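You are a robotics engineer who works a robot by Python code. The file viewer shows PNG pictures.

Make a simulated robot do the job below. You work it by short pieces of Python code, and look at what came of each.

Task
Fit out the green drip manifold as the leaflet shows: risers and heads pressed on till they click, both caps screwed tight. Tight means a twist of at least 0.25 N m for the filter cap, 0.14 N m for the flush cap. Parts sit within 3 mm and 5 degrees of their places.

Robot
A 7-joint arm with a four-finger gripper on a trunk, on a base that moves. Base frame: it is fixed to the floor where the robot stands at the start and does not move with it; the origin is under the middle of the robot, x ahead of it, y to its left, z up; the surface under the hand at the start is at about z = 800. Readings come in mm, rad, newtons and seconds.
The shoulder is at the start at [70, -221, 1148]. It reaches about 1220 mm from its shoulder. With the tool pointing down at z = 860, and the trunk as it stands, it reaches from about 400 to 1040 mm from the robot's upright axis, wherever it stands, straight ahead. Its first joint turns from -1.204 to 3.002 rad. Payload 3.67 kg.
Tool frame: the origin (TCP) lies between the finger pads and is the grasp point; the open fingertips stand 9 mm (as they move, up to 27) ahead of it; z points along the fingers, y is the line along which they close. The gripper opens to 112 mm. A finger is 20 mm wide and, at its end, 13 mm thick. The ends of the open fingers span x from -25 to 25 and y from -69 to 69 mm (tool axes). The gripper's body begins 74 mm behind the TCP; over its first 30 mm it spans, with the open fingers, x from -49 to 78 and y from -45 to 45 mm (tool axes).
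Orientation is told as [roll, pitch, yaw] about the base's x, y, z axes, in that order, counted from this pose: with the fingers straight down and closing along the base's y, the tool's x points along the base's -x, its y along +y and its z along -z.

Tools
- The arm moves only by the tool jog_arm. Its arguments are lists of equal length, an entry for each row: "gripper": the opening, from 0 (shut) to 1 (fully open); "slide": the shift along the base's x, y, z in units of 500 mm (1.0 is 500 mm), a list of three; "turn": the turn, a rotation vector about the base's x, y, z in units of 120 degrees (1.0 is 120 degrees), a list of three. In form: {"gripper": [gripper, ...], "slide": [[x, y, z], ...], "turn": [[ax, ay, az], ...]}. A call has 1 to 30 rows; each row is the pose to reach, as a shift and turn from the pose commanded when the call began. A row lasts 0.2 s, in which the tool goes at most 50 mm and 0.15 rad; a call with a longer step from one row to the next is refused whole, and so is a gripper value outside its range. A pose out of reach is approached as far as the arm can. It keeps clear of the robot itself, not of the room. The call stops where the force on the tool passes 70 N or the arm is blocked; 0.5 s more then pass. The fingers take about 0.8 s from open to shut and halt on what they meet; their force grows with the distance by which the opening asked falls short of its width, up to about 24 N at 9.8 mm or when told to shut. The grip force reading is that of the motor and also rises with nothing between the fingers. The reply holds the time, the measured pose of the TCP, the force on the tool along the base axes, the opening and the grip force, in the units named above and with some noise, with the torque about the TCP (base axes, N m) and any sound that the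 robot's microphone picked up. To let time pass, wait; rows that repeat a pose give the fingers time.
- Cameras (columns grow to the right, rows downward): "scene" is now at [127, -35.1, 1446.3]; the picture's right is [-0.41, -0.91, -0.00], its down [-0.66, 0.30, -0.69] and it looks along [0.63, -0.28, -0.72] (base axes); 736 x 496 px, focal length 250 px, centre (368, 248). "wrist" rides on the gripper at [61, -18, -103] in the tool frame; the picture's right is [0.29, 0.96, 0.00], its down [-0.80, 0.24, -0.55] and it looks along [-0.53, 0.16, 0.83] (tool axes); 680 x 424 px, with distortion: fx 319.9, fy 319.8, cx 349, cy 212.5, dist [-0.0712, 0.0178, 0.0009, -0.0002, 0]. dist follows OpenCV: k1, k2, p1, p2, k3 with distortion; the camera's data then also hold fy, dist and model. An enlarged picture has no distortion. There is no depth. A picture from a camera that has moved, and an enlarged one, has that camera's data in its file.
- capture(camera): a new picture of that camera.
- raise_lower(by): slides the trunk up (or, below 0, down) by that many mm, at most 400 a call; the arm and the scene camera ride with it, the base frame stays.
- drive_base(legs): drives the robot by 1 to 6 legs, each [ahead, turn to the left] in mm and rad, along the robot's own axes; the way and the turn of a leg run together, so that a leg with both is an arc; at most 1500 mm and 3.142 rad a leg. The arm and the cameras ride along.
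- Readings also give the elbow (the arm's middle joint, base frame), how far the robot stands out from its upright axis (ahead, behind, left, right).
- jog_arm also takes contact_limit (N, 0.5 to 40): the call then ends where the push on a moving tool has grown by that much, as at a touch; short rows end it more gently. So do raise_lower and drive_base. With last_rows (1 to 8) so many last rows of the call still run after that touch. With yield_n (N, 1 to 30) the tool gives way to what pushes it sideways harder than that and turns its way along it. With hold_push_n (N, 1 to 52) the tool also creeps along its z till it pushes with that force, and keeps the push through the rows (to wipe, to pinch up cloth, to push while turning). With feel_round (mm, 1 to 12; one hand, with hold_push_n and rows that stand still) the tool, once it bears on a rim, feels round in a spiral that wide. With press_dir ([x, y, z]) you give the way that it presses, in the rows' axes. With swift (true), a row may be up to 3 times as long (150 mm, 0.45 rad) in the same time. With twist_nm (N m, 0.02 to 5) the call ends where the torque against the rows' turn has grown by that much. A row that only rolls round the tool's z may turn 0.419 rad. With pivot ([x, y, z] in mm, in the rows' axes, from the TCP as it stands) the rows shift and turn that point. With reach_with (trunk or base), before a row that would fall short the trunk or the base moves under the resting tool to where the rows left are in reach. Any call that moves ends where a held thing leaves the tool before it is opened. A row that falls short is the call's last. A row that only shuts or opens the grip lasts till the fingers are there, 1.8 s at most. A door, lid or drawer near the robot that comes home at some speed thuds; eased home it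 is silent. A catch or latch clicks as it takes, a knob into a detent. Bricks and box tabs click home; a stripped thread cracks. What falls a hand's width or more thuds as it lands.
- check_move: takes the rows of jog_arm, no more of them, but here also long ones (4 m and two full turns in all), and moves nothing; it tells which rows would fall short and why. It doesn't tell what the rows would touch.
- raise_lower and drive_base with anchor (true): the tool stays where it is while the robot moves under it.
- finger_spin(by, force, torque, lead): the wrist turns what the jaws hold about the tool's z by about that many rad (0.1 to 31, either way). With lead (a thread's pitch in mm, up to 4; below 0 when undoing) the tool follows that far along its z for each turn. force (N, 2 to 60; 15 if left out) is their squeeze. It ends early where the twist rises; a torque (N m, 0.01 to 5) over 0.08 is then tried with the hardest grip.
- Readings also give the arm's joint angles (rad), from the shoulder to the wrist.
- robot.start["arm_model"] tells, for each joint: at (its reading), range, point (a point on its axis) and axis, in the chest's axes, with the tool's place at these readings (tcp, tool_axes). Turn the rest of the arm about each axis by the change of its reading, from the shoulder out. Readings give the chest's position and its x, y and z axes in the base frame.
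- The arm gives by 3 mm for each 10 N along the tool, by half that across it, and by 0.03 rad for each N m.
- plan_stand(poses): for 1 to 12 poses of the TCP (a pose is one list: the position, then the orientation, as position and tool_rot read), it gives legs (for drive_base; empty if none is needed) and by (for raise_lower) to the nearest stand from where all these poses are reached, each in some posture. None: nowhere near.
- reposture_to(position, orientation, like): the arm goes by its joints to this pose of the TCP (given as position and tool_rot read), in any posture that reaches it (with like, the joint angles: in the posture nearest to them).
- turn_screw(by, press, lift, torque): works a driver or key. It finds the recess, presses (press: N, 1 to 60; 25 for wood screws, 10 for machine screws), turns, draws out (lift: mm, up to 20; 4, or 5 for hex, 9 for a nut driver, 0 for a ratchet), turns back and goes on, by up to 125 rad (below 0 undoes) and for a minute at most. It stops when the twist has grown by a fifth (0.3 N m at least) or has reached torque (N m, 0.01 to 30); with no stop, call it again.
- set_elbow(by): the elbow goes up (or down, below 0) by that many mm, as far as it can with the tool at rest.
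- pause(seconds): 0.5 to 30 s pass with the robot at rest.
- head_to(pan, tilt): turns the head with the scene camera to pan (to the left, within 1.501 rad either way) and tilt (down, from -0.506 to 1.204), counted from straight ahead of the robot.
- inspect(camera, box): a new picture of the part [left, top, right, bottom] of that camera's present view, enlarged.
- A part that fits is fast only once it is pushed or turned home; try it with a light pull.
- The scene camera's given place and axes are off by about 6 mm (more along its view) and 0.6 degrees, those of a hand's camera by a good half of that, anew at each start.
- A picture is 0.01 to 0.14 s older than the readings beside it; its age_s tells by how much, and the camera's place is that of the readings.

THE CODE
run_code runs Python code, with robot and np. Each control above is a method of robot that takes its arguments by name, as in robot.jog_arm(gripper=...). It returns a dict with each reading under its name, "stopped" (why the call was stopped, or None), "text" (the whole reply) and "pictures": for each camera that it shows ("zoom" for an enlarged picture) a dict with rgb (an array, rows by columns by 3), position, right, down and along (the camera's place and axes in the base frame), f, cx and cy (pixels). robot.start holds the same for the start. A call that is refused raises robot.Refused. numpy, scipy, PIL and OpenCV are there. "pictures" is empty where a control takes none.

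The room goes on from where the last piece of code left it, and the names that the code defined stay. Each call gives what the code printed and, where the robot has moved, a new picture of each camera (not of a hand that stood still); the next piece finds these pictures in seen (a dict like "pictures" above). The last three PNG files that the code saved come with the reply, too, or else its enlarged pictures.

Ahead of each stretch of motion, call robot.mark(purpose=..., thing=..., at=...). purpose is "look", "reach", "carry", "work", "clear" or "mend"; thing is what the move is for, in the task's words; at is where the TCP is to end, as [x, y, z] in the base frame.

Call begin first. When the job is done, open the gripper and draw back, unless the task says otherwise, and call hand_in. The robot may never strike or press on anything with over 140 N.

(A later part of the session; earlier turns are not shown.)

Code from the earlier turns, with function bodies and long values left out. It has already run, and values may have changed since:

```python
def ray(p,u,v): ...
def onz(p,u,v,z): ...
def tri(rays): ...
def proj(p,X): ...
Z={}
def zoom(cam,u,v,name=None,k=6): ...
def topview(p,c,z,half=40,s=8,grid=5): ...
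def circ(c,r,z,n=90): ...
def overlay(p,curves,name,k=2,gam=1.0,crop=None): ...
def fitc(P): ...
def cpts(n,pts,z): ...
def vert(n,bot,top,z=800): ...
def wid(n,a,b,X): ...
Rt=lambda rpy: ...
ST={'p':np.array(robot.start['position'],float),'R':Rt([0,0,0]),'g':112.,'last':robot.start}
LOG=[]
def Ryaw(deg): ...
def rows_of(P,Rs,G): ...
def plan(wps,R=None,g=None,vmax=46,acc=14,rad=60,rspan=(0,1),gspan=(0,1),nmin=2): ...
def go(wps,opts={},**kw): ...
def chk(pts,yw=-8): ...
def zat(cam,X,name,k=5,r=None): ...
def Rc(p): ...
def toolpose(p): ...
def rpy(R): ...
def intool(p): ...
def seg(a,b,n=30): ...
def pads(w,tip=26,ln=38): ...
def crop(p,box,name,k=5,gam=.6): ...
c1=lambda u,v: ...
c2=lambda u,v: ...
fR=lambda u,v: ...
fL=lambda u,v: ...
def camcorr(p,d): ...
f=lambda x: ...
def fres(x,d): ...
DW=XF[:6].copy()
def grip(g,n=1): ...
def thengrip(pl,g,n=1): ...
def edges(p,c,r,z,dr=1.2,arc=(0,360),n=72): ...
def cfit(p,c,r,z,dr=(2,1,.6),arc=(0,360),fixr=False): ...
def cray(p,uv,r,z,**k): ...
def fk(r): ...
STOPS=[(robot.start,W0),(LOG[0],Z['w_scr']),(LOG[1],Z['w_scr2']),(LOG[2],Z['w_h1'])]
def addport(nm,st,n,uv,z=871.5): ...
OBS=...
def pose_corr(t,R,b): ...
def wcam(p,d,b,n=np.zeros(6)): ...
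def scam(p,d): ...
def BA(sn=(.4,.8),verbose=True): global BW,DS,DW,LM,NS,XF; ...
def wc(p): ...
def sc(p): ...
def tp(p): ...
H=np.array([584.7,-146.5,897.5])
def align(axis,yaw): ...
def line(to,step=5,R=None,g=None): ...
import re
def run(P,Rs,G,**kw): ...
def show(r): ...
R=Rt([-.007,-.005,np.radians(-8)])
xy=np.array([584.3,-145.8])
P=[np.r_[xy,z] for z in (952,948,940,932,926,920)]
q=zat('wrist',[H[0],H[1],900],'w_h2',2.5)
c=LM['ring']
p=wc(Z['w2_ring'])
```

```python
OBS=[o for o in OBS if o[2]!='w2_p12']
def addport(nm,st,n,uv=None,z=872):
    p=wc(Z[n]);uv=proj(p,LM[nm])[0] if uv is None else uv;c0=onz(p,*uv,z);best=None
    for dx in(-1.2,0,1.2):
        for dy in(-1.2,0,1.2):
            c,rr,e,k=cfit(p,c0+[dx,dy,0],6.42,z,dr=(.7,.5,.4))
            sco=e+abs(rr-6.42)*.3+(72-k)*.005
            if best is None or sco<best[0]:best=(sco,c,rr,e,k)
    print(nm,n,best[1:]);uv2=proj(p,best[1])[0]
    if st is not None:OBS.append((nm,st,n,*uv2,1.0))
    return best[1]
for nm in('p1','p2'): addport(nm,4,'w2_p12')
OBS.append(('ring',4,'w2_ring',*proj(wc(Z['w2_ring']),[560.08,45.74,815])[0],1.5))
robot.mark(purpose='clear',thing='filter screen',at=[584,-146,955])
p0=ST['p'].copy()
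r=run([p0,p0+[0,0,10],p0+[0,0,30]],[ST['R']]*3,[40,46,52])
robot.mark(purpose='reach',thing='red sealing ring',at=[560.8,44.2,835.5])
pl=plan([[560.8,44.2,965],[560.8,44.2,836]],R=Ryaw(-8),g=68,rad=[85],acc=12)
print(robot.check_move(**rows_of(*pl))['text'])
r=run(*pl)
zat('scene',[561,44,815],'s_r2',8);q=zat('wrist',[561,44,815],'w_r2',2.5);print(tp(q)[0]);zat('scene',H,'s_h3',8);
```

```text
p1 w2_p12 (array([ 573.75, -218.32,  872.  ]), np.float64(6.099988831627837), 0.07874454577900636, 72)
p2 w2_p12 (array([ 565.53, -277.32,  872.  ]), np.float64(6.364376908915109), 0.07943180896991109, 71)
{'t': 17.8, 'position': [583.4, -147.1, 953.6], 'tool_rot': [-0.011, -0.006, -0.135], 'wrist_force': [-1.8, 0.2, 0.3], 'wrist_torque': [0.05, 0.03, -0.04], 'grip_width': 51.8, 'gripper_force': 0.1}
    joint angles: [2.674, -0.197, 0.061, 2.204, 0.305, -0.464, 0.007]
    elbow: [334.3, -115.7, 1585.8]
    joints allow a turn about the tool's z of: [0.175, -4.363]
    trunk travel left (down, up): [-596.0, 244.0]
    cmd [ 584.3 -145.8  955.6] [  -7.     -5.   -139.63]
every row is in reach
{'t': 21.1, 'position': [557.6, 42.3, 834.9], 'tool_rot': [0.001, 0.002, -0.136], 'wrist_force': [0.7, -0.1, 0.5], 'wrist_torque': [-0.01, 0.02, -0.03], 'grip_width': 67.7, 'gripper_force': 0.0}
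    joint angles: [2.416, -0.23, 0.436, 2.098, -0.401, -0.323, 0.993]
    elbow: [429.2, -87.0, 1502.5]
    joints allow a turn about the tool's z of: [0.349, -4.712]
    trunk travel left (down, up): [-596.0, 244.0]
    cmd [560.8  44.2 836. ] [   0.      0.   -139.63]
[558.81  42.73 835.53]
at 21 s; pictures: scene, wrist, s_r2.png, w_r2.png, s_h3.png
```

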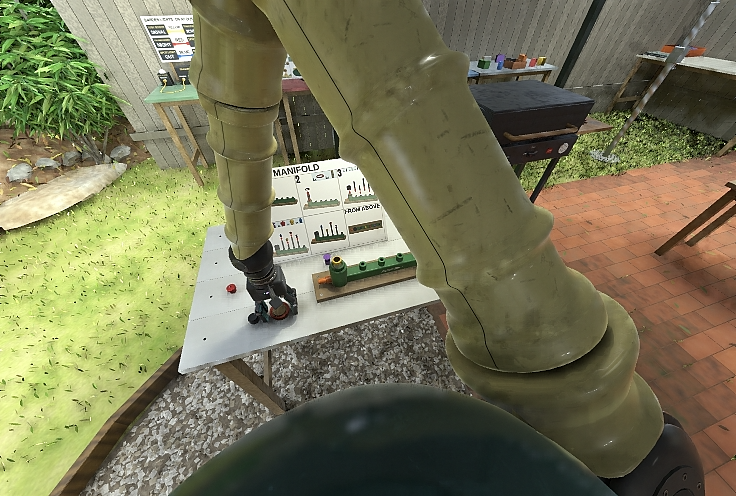

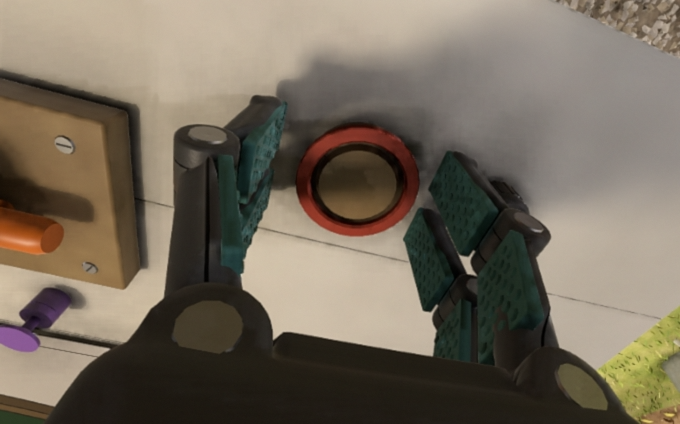

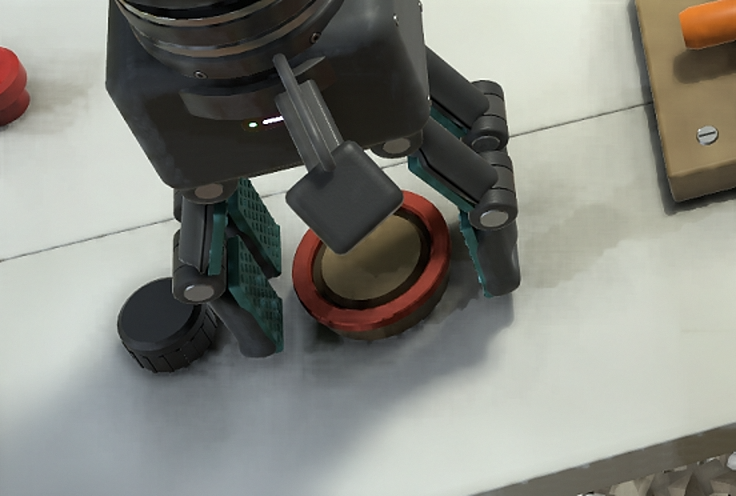

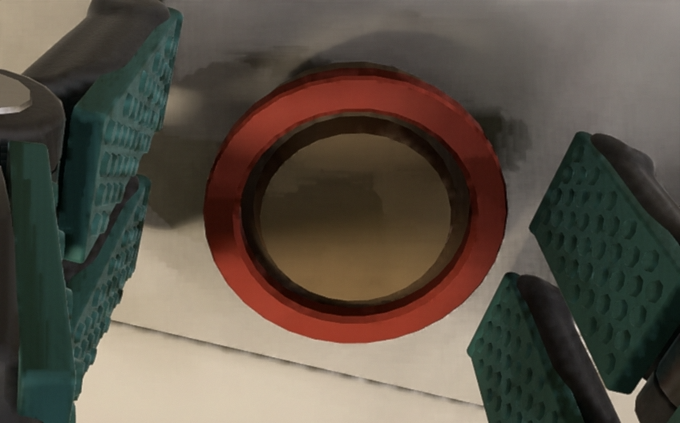

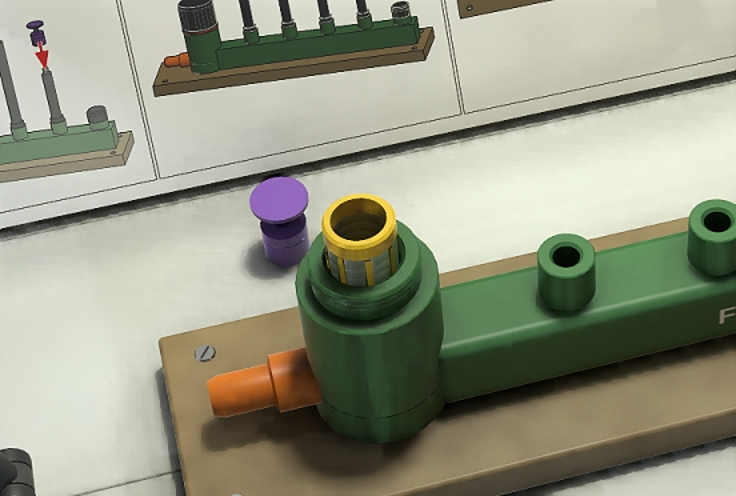

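```python
def tc(p): return camcorr(p,DW)
def bfit(p,c0,r,z,sp=1.3,dr=(.8,.5,.4),arc=(0,360),fixr=False,wr=.3):
    best=None
    for dx in(-sp,0,sp):
        for dy in(-sp,0,sp):
            try:c,rr,e,k=cfit(p,np.array(c0[:2])+[dx,dy],r,z,dr=dr,arc=arc,fixr=fixr)
            except Exception:continue
            sco=e+abs(rr-r)*wr+(72-k)*.005
            if best is None or sco<best[0]:best=(sco,c,round(float(rr),2),round(e,3),k)
    return best[1:]
p=tc(Z['w_r2']);Z['t']=p
for z in (19,21,23): print(bfit(p,onz(p,355,217,z),17,z),cpts('t',[(204,210),(250,305),(355,343),(465,300),(507,205),(460,100),(355,66),(250,105)],z))
p=sc(Z['s_h3']);print(tri([(H,np.array([0,0,1.])),ray(p,359,219)]),tri([(H,np.array([0,0,1.])),ray(p,364,253)]))
zat('wrist',[595,-85,817],'w3_end',2.6);zat('wrist',[681,-138,820],'w3_pur',5);
```

```text
(array([-0.58,  2.18, 19.  ]), 16.86, 0.034, 72) (array([0.04, 2.18]), np.float64(54.2480669515269))
(array([-1.62,  2.6 , 21.  ]), 17.12, 0.031, 72) (array([-1.01,  2.56]), np.float64(55.1445264796183))
(array([-2.67,  3.  , 23.  ]), 17.38, 0.034, 72) (array([-2.05,  2.95]), np.float64(56.04098600770972))
(array([ 584.72, -146.41,  916.86]), [0.0901057822833383, 0.09010578228323472]) (array([ 584.71, -146.45,  898.32]), [0.051776568599253274, 0.05177656859925665])
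at 21 s; pictures: w3_end.png, w3_pur.png
```

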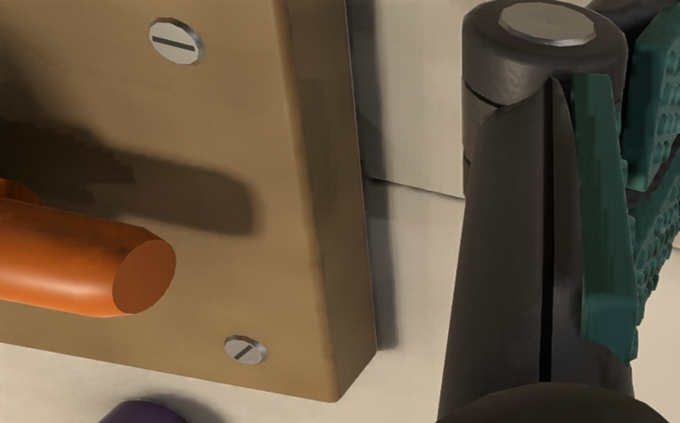

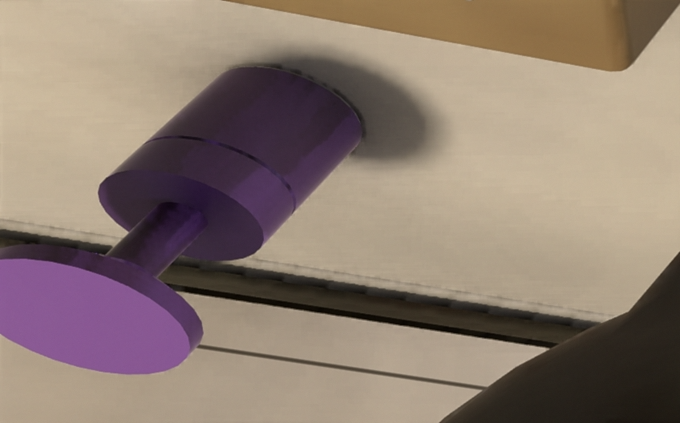

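```python
STOPS.append((LOG[-1],Z['w_r2']));OBS+=[('B',5,'w3_end',175,42,1.5),('A',5,'w3_end',243,351,1.5),('ring',5,'w_r2',*proj(tc(Z['w_r2']),[-1.62,2.6,21])[0],1.5)]
def meas(q=None):
    q=robot.capture(camera='wrist')['pictures']['wrist'] if q is None else q
    return (tp(q)[0]+np.array(ST['last']['position']))/2
ST['p']=meas(Z['w_r2'])
to=ST['p']+ST['R']@np.array([-.6,2.3,0])
r=run([to]*3,[ST['R']]*3,[62,47,47])
q=zat('wrist',[561,44,815],'w_r3',2.5);p=tc(q)
overlay(p,[circ([0,0],27,19.5,120)],'o1',gam=.7)
```

```text
{'t': 21.9, 'position': [561.4, 45.9, 834.9], 'tool_rot': [0.001, 0.002, -0.136], 'wrist_force': [-0.2, 0.7, -0.6], 'wrist_torque': [0.02, -0.03, 0.02], 'grip_width': 51.7, 'gripper_force': 7.4}
    mean force: [0.02, -0.2, 0.19]
    joint angles: [2.414, -0.234, 0.438, 2.091, -0.4, -0.326, 0.995]
    elbow: [427.4, -86.3, 1503.4]
    joints allow a turn about the tool's z of: [0.175, -4.712]
    trunk travel left (down, up): [-596.0, 244.0]
    cmd [559.12  44.71 835.21] [   0.      0.   -139.63]
at 22 s; pictures: scene, wrist, w_r3.png, o1.png
```

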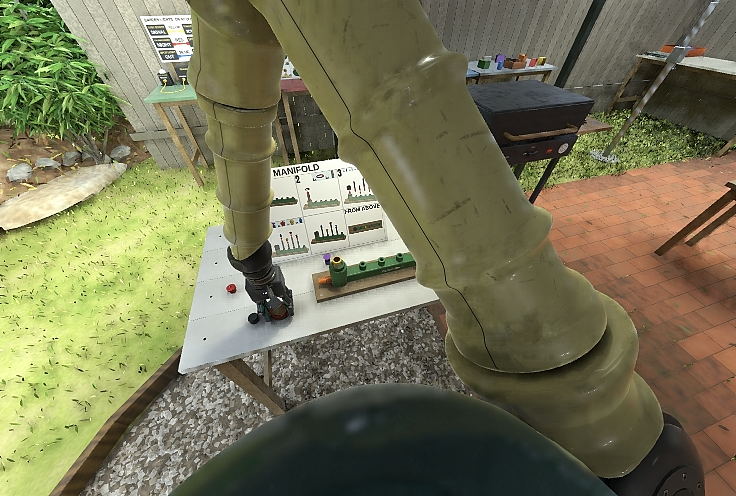

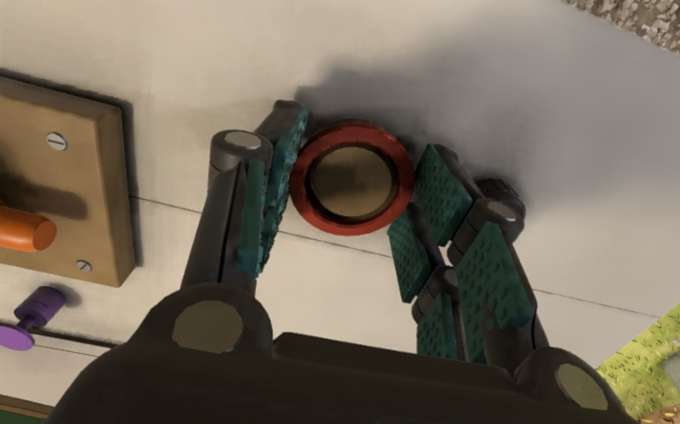

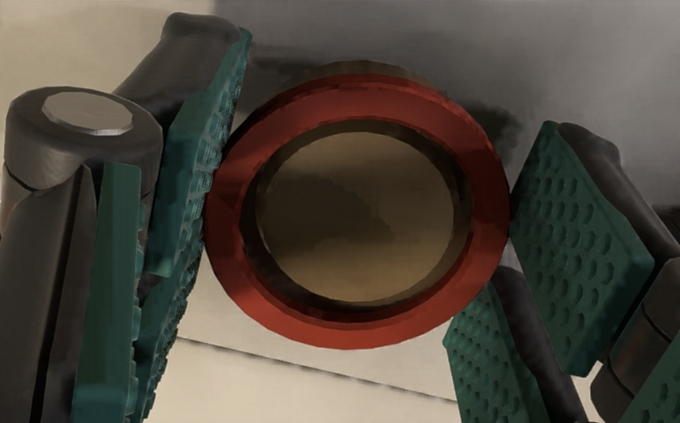

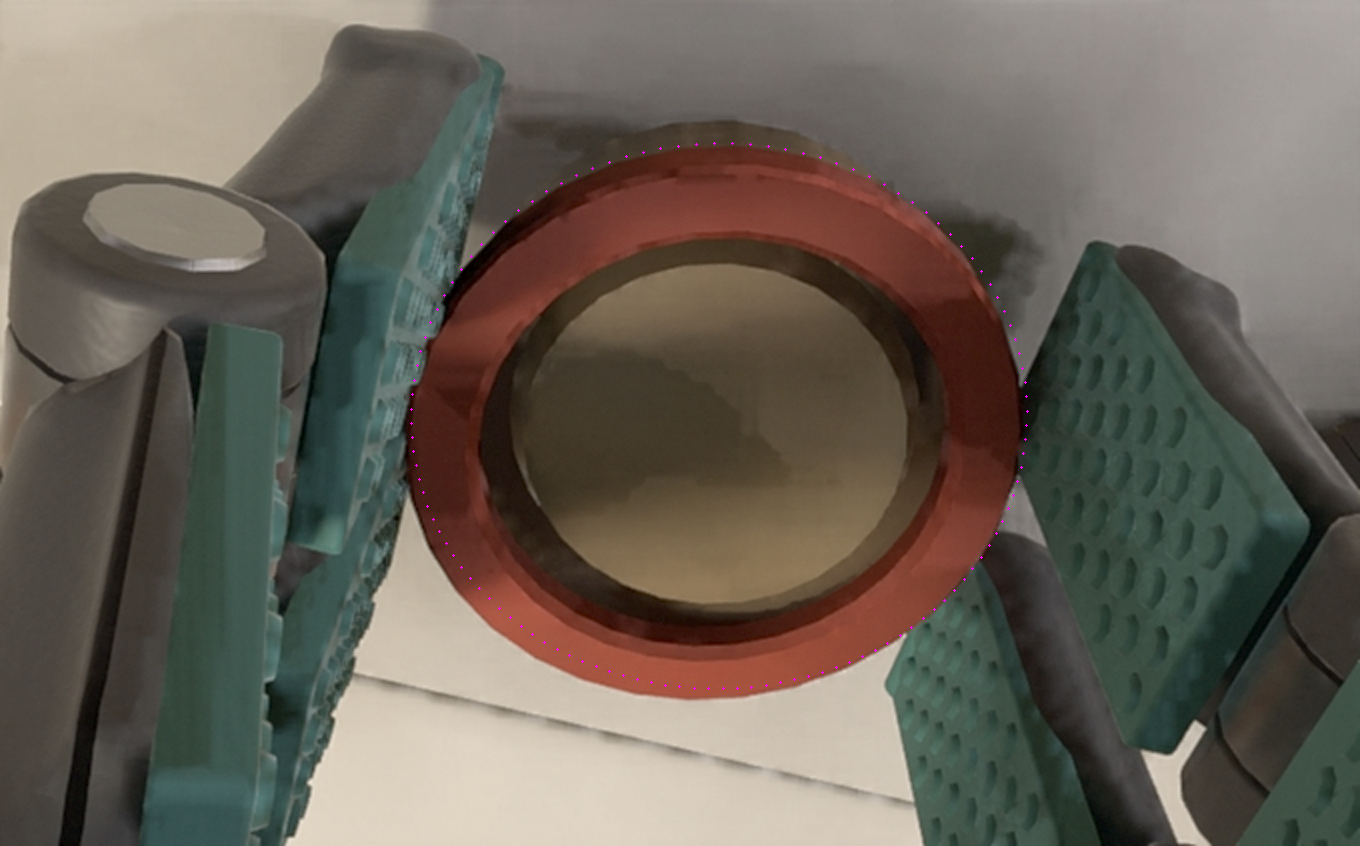

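```python
print(tp(q)[0]);ST['p']=np.array([561.2,45.9,835.3])
robot.mark(purpose='carry',thing='red sealing ring',at=[584.7,-146.5,909])
pl=plan([[561.2,45.9,975],[584.7,-146.5,975],[584.7,-146.5,927]],g=47,rad=[90,28],acc=10)
print(robot.check_move(**rows_of(*pl))['text'])
r=run(*pl)
q=zat('wrist',H,'w_h4',2.2);print(tp(q)[0]);zat('wrist',[570,-250,871],'w4_p12',3)
for nm in('p1','p2'): addport(nm,None,'w4_p12')
zat('scene',H,'s_h4',8);
```

```text
[560.2   45.65 834.35]
every row is in reach
{'t': 24.8, 'position': [586.9, -148.0, 925.9], 'tool_rot': [0.001, 0.002, -0.136], 'wrist_force': [1.2, -0.6, 0.7], 'wrist_torque': [-0.03, 0.05, 0.01], 'grip_width': 51.7, 'gripper_force': 7.3}
    joint angles: [2.564, 0.129, 0.244, 2.196, -0.557, -0.464, 0.784]
    elbow: [381.7, -278.4, 1562.2]
    joints allow a turn about the tool's z of: [2.269, -4.363]
    trunk travel left (down, up): [-596.0, 244.0]
    cmd [ 584.7 -146.5  927. ] [   0.      0.   -139.63]
[ 585.84 -149.92  924.54]
p1 w4_p12 (array([ 573.57, -220.13,  872.  ]), np.float64(6.381097116754676), 0.016317014944073005, 72)
p2 w4_p12 (array([ 565.53, -279.44,  872.  ]), np.float64(6.2647387926363285), 0.06663762509562066, 72)
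at 25 s; pictures: scene, wrist, w_h4.png, w4_p12.png, s_h4.png
```

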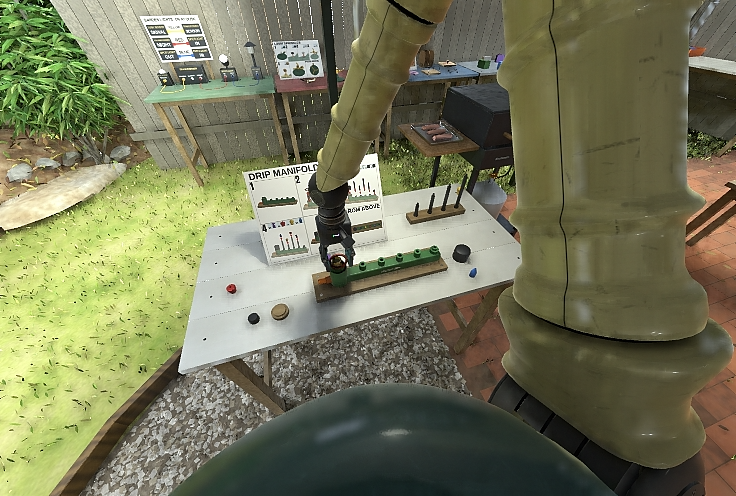

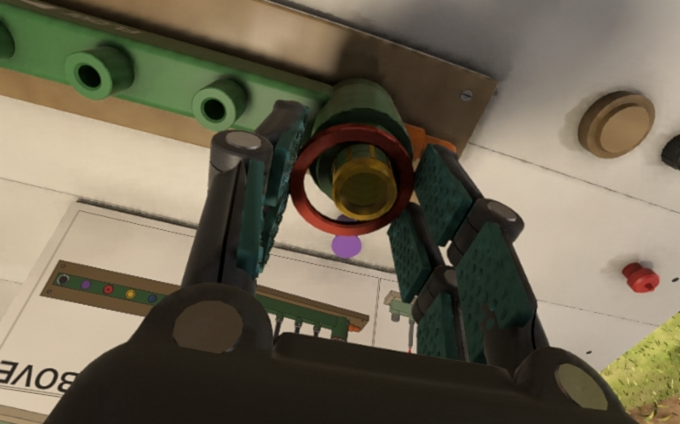

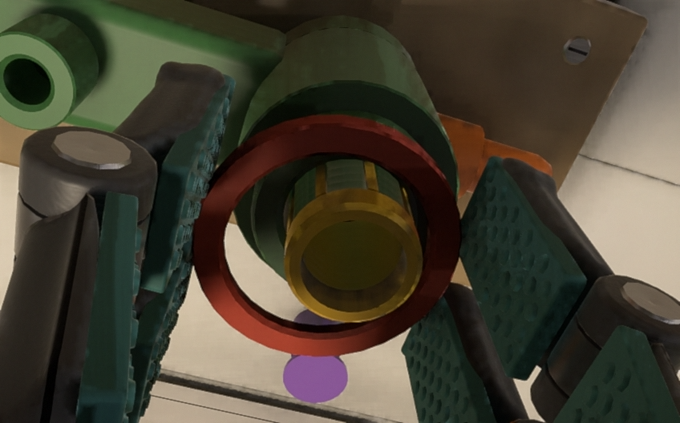

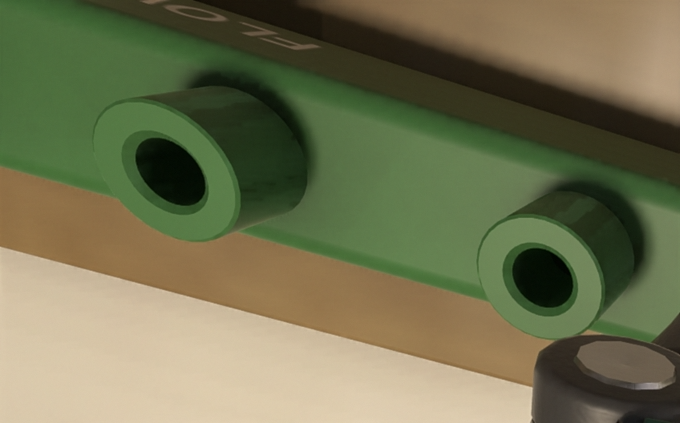

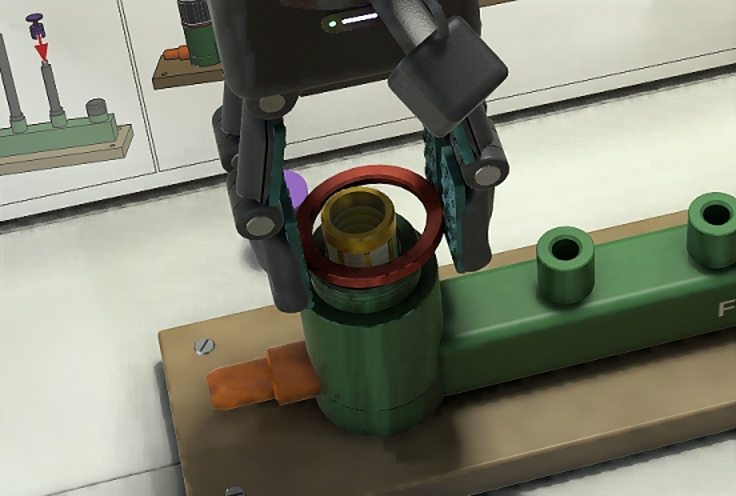

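```python
STOPS.append((LOG[-1],Z['w_h4']))
for nm in('p1',): addport(nm,6,'w4_p12')
OBS.append(('B',6,'w_h4',577,50.5,1))
def pause(s):
    r=robot.pause(seconds=s);LOG.append(r);ST['last']=r;show(r);return r
pause(.6)
q=zat('wrist',H,'w_h5',2.2);print(tp(q)[0]);addport('p1',None,'w_h5')
p=tc(q)
for z in (8,9,10):print('screen',bfit(p,onz(p,345,255,z),13,z,arc=(60,260)))
for z in (18,19,20):print('ring',bfit(p,[0,0],27,z,arc=(80,260)))
t,R=tp(q);print('H in tool',R.T@(H-t))
overlay(wc(q),[circ(H,25.3,885.5,120),circ(H,13,916.5)],'o1',gam=.6)
```

```text
p1 w4_p12 (array([ 573.57, -220.13,  872.  ]), np.float64(6.381097116754676), 0.016317014944073005, 72)
{'t': 25.4, 'position': [586.7, -147.8, 926.1], 'tool_rot': [0.001, 0.002, -0.136], 'wrist_force': [0.9, -0.1, 0.0], 'wrist_torque': [0.0, 0.0, 0.01], 'grip_width': 51.7, 'gripper_force': 7.2}
    mean force: [0.04, -0.16, -0.21]
    joint angles: [2.564, 0.129, 0.244, 2.197, -0.557, -0.464, 0.784]
    elbow: [381.7, -278.4, 1562.2]
    trunk travel left (down, up): [-596.0, 244.0]
[ 585.63 -149.83  924.64]
p1 w_h5 (array([ 573.54, -220.23,  872.  ]), np.float64(6.363811596544162), 0.028354012939864504, 57)
screen (array([2.98, 3.51, 8.  ]), 12.84, 0.037, 72)
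screen (array([2.47, 3.73, 9.  ]), 12.97, 0.037, 72)
screen (array([ 1.9 ,  3.96, 10.  ]), 13.08, 0.038, 72)
ring (array([-0.26, -0.73, 18.  ]), 26.85, 0.035, 71)
ring (array([-0.95, -0.78, 19.  ]), 27.25, 0.131, 72)
ring (array([-1.77, -0.15, 20.  ]), 27.06, 0.108, 71)
H in tool [ 1.31  3.18 27.14]
at 25 s; pictures: scene, wrist, w_h5.png, o1.png
```

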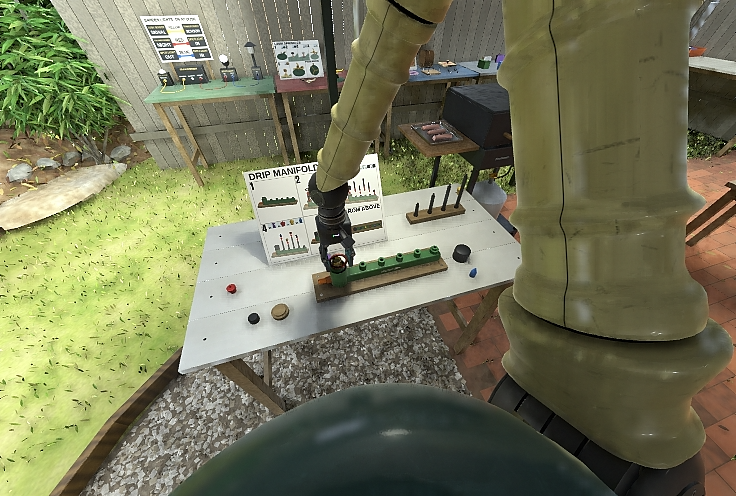

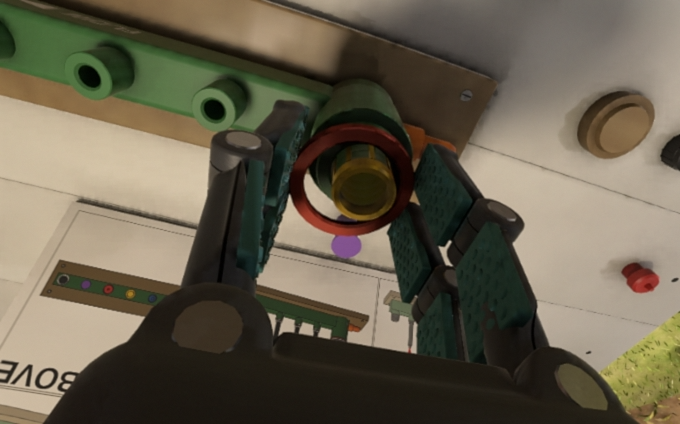

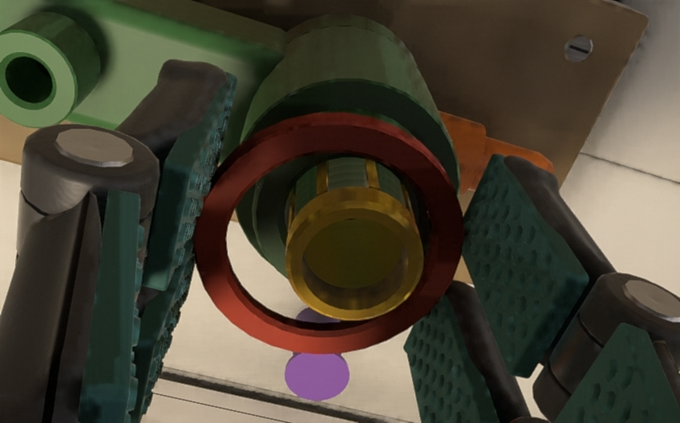

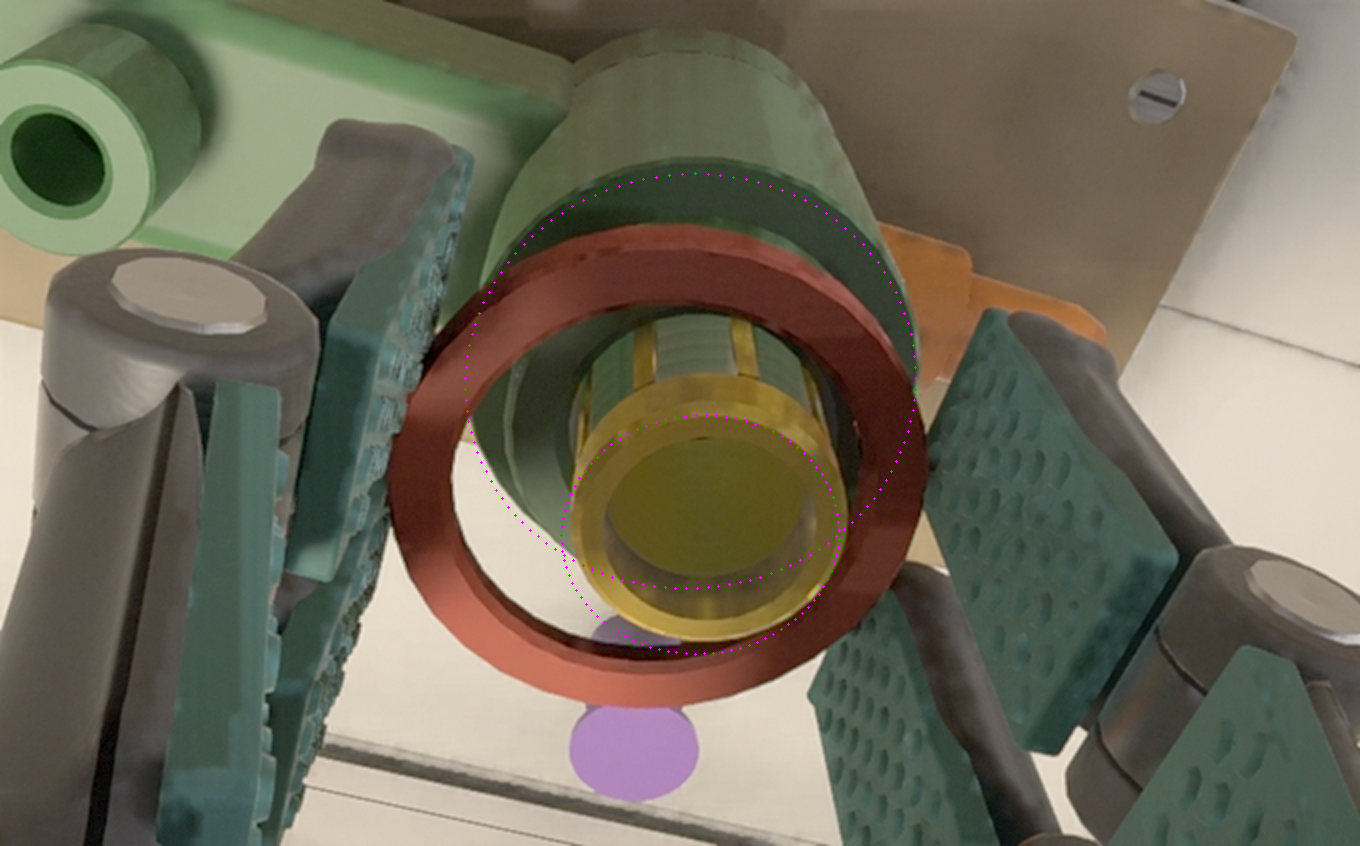

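```python
for n in('w_r2','w_r3'):
    p=tc(Z[n]);print(bfit(p,onz(p,355,217,20),17,20))
BA(sn=(.7,1.2))
print(pose_corr(*toolpose(Z['w_h4']),BW+NS[6])[0],pose_corr(*toolpose(Z['w_r2']),BW+NS[5])[0])
p=wcam(Z['w_h5'],DW,BW,NS[6])
print(bfit(p,H,13,916,arc=(-80,120)),bfit(p,H,25.3,885.5,arc=(130,250)))
```

```text
(array([-1.1 ,  2.35, 20.  ]), 16.99, 0.029, 71)
(array([-0.33, -0.3 , 20.  ]), 17.0, 0.031, 72)
cost 34.42850764641266 130
[ 1.26 -3.51  0.83 -5.93  0.12 -3.61]
[-0.32  0.95  0.07  1.15 -0.03  0.31]
[-1.2   0.42  2.02  1.94 -0.9  -2.56]
[[-0.69 -0.53 -0.37 -0.4  -0.86 -0.03]
 [-0.36  0.42  0.58  0.78  0.5   0.38]
 [ 0.54  0.03 -0.48 -0.15  0.43 -0.54]
 [ 0.8   0.4   0.59 -0.38  1.02  0.15]
 [-0.33 -0.99 -0.16  0.41 -1.03 -0.37]
 [ 0.32 -0.21  0.38 -0.1  -0.07  0.11]
 [-0.3   0.89 -0.53 -0.16  0.03  0.31]]
[-0.01  0.25  0.1   0.17 -0.3  -0.01  0.16  0.14  0.02  0.02  0.04 -0.04  0.26 -0.18 -0.13 -0.21 -0.    0.02  0.04 -0.31  0.45  0.01  0.42  1.15  1.54  1.14
 -0.08 -0.05 -0.22  0.03 -0.5  -0.33 -0.46  0.15  0.15  0.03 -0.75 -0.54 -0.1  -1.06 -0.21  0.12  0.23 -0.04 -0.04  0.04  0.    0.17  0.21 -0.04  0.42  0.14
  0.03 -0.26  0.03  0.19  0.13  0.22 -0.01 -0.   -0.06  0.03 -0.05 -0.01 -0.06 -0.09 -0.13 -0.03 -0.37 -0.23 -0.06  0.47  0.17 -0.04  0.04  0.05  0.01 -0.21
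 -0.27  0.04]
A [628.79 -87.61 817.33]
B [557.59 -77.8  817.32]
C [ 575.07 -479.97  817.33]
D [ 504.01 -470.26  817.34]
H [ 583.56 -146.4   896.78]
fl [ 541.8  -457.15  871.31]
p1 [ 574.57 -219.58  871.19]
p2 [ 566.4  -278.97  871.19]
p3 [ 558.26 -338.47  871.2 ]
p4 [ 550.08 -397.81  871.19]
ring [560.03  45.02 815.17]
t1 [703.5  226.64 797.88]
t2 [ 568.49 -762.07  797.88]
[ 586.35 -148.95  925.29] [558.56  42.69 835.37]
(array([ 584.4 , -144.76,  916.  ]), 13.0, 0.035, 72) (array([ 584.09, -145.47,  885.5 ]), 25.13, 0.058, 72)
at 25 s; pictures: none, as the robot has not moved
```

```python
H=np.array([584.4,-145.7,897.]);ST['p']=np.array([586.35,-148.95,925.3])
to=ST['p']+ST['R']@np.array([2.8,3.7,0])
P=[np.r_[to[:2],z] for z in (924.5,922,918,914,910,907,904)]
r=run(P,[ST['R']]*len(P),[47]*len(P),contact_limit=3)
q=zat('wrist',H,'w_h6',2.2);print(tp(q)[0]);zat('scene',H,'s_h6',8);
```

```text
{'t': 26.9, 'position': [582.8, -143.1, 917.8], 'tool_rot': [0.001, 0.002, -0.136], 'wrist_force': [0.1, -0.8, 0.6], 'wrist_torque': [0.0, 0.02, -0.02], 'grip_width': 51.7, 'gripper_force': 7.3}
    joint angles: [2.553, 0.113, 0.246, 2.201, -0.552, -0.443, 0.791]
    elbow: [385.5, -271.4, 1558.5]
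    joints allow a turn about the tool's z of: [2.269, -4.363]
    trunk travel left (down, up): [-597.0, 243.0]
    stopped in row 5: the force on the tool changed by as much as was asked; the commanded pose now lies on the row's line, as far along as the tool got
    cmd [ 584.09 -144.9   917.8 ] [   0.      0.   -139.63]
[ 584.15 -144.03  917.61]
at 27 s; pictures: scene, wrist, w_h6.png, s_h6.png
```

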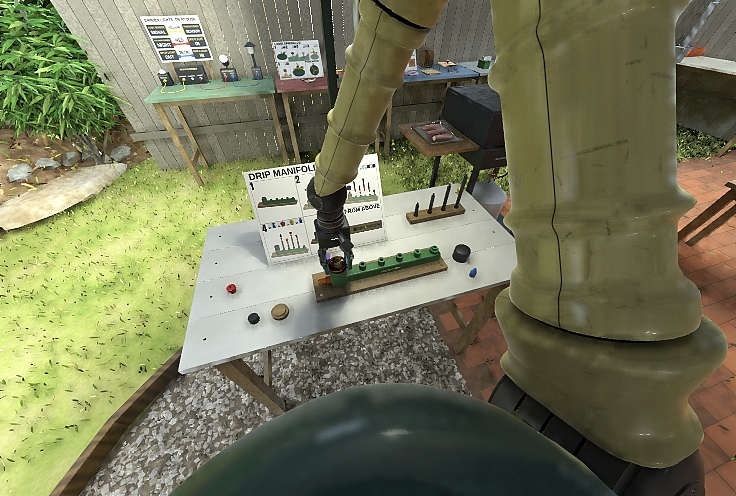

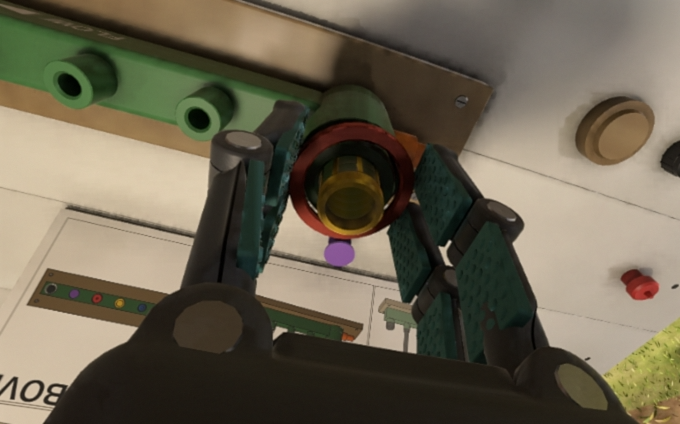

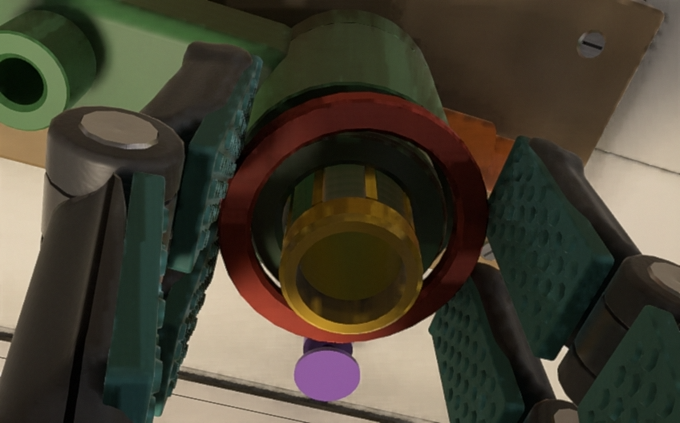

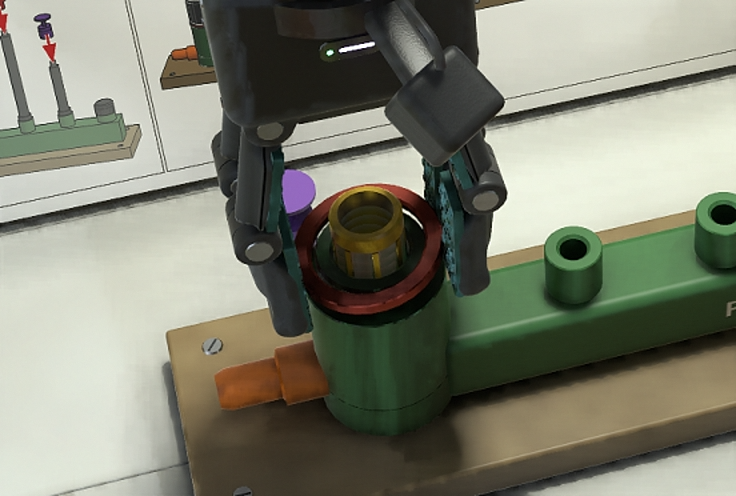

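```python
p=tc(Z['w_h6']);print('screen',bfit(p,onz(p,350,275,1.5),13,1.5,arc=(60,260)))
addport('p1',None,'w_h6')
overlay(p,[circ([-.26,-.73],26.85,18,150),circ([-.26,-.73],21,17.5,150)],'o1',gam=.5,k=3,crop=(190,60,520,370))
t,R=tp(Z['w_h6'])
overlay(sc(Z['s_h6']),[circ([-.26,-.73],26.85,18,150)@R.T+t,circ(H,19.3,897)],'o2',gam=.5,k=5,crop=(280,160,470,340))
t,R=pose_corr(*toolpose(Z['w_h4']),BW+NS[6])
overlay(sc(Z['s_h4']),[circ([-.26,-.73],26.85,18,150)@R.T+t,circ(H,19.3,897)],'o3',gam=.5,k=5,crop=(280,150,470,330))
```

```text
screen (array([-1.06, -0.86,  1.5 ]), 13.01, 0.026, 72)
p1 w_h6 (array([ 573.31, -218.6 ,  872.  ]), np.float64(6.443135278211049), 0.13918295016776128, 47)
at 27 s; pictures: o1.png, o2.png, o3.png
```

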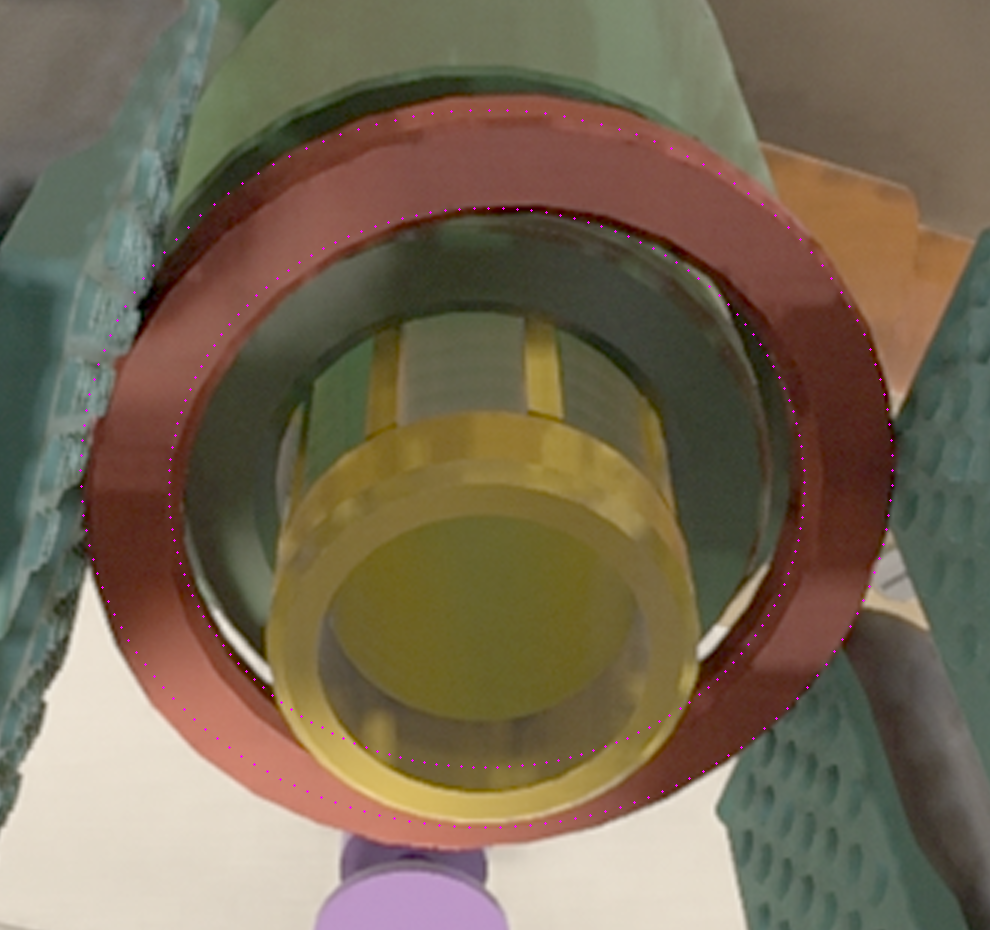

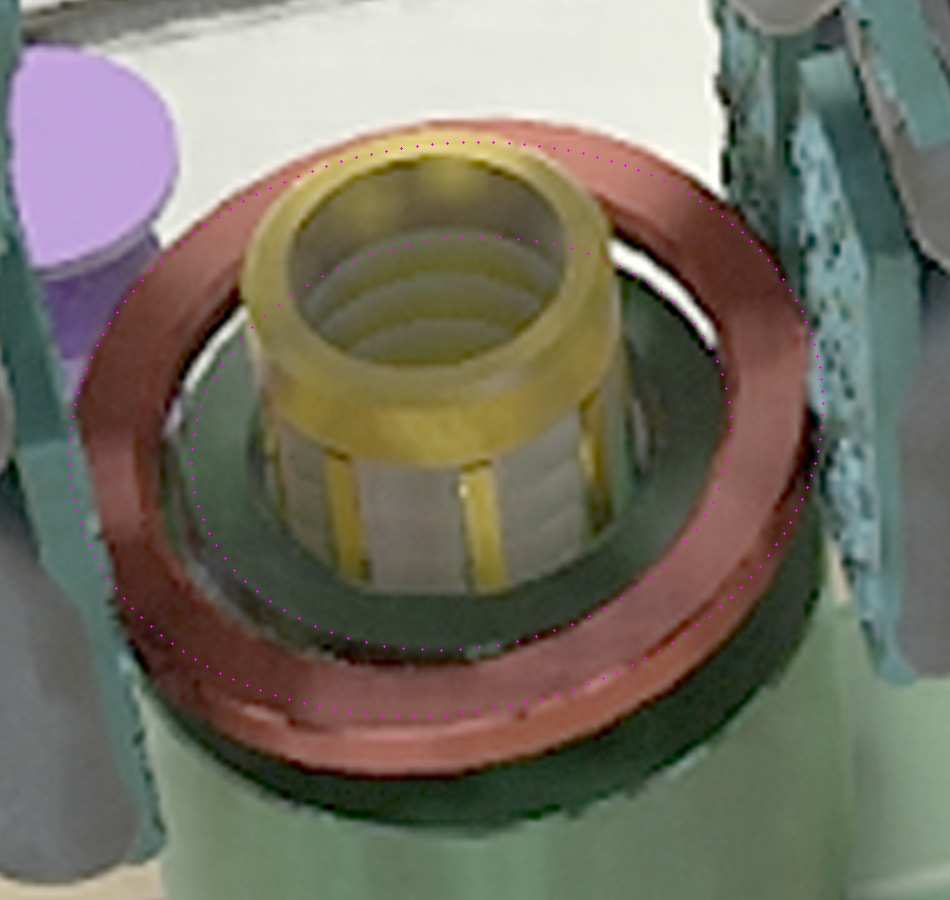

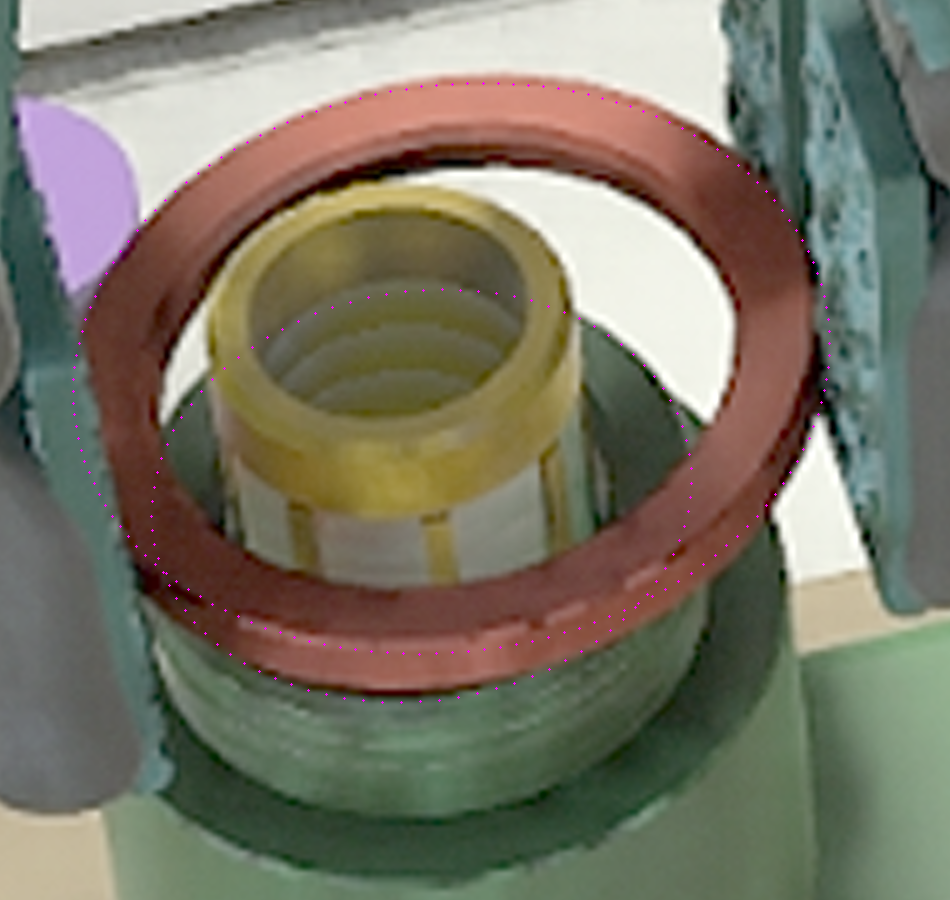

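```python
piv=np.array([-.3,-.7,20.]);c=ST['p']+ST['R']@piv+ST['R']@np.array([-.8,-.8,0])
R=Rt([0,.065,np.radians(-8)])
P=[c-R@piv+[0,0,dz] for dz in (0.3,-1,-3,-6,-9,-12,-14)]
r=run(P,[R]*len(P),[47]*len(P),contact_limit=4)
q=zat('wrist',H,'w_h6',2.2);print(tp(q)[0]);zat('scene',H,'s_h6',8);
```

```text
{'t': 28.3, 'position': [584.8, -143.2, 916.5], 'tool_rot': [0.004, 0.059, -0.138], 'wrist_force': [0.6, -0.6, 0.3], 'wrist_torque': [0.0, -0.03, -0.02], 'grip_width': 51.7, 'gripper_force': 7.8}
    joint angles: [2.527, 0.152, 0.265, 2.168, -0.531, -0.52, 0.757]
    elbow: [396.4, -291.6, 1549.7]
    joints allow a turn about the tool's z of: [2.094, -4.363]
    trunk travel left (down, up): [-597.0, 243.0]
    stopped in row 4: the force on the tool changed by as much as was asked; the commanded pose now lies on the row's line, as far along as the tool got
    cmd [ 586.06 -145.98  916.5 ] [  -0.     65.   -139.63]
[ 585.68 -144.9   914.97]
at 28 s; pictures: scene, wrist, w_h6.png, s_h6.png
```

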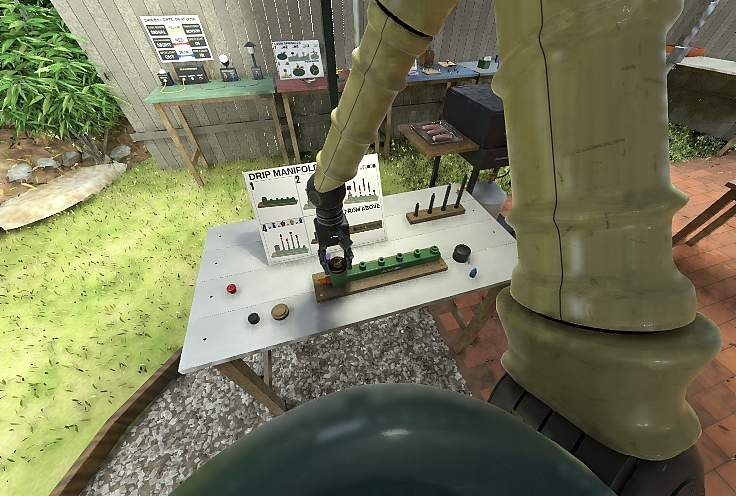

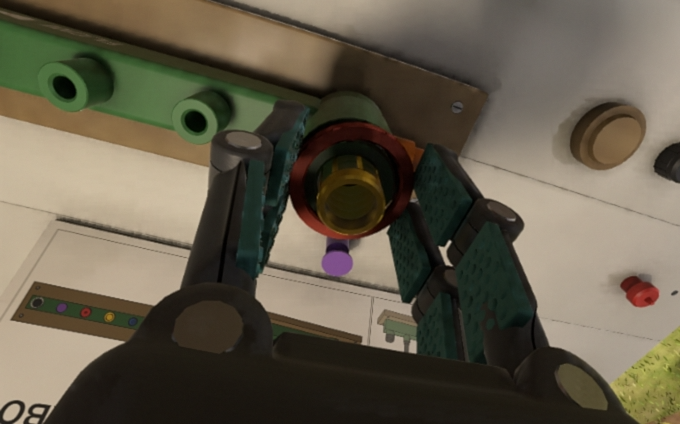

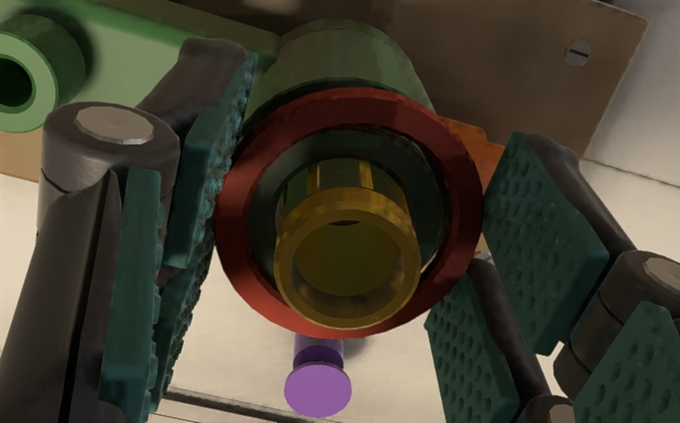

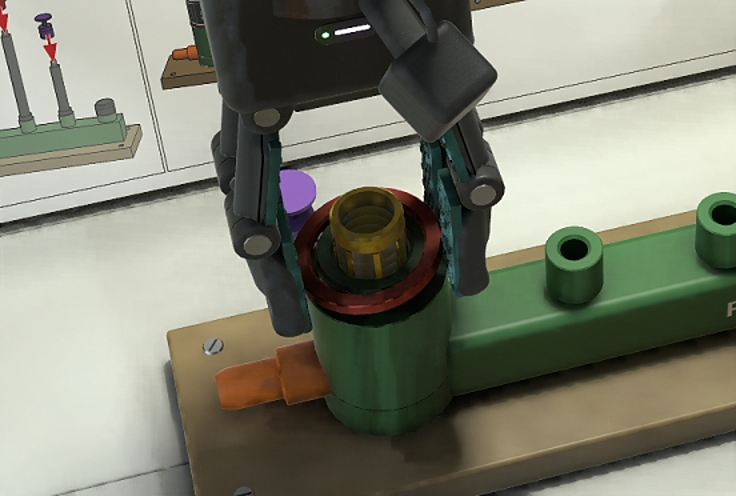

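```python
q=zat('wrist',[584.4,-145.7,900],'w_h7',4);p=tc(q)
print('screen',bfit(p,[-1.5,-1],13,-.3,arc=(60,260)))
overlay(p,[circ([-.26,-.73],26.85,18,150)],'o1',gam=.5,k=2)
t,R=tp(q)
overlay(sc(Z['s_h6']),[circ(H,19.3,897)],'o2',gam=.5,k=5,crop=(280,160,470,340))
```

```text
screen (array([ 0.72, -1.2 , -0.3 ]), 13.05, 0.076, 72)
at 28 s; pictures: w_h7.png, o1.png, o2.png
```

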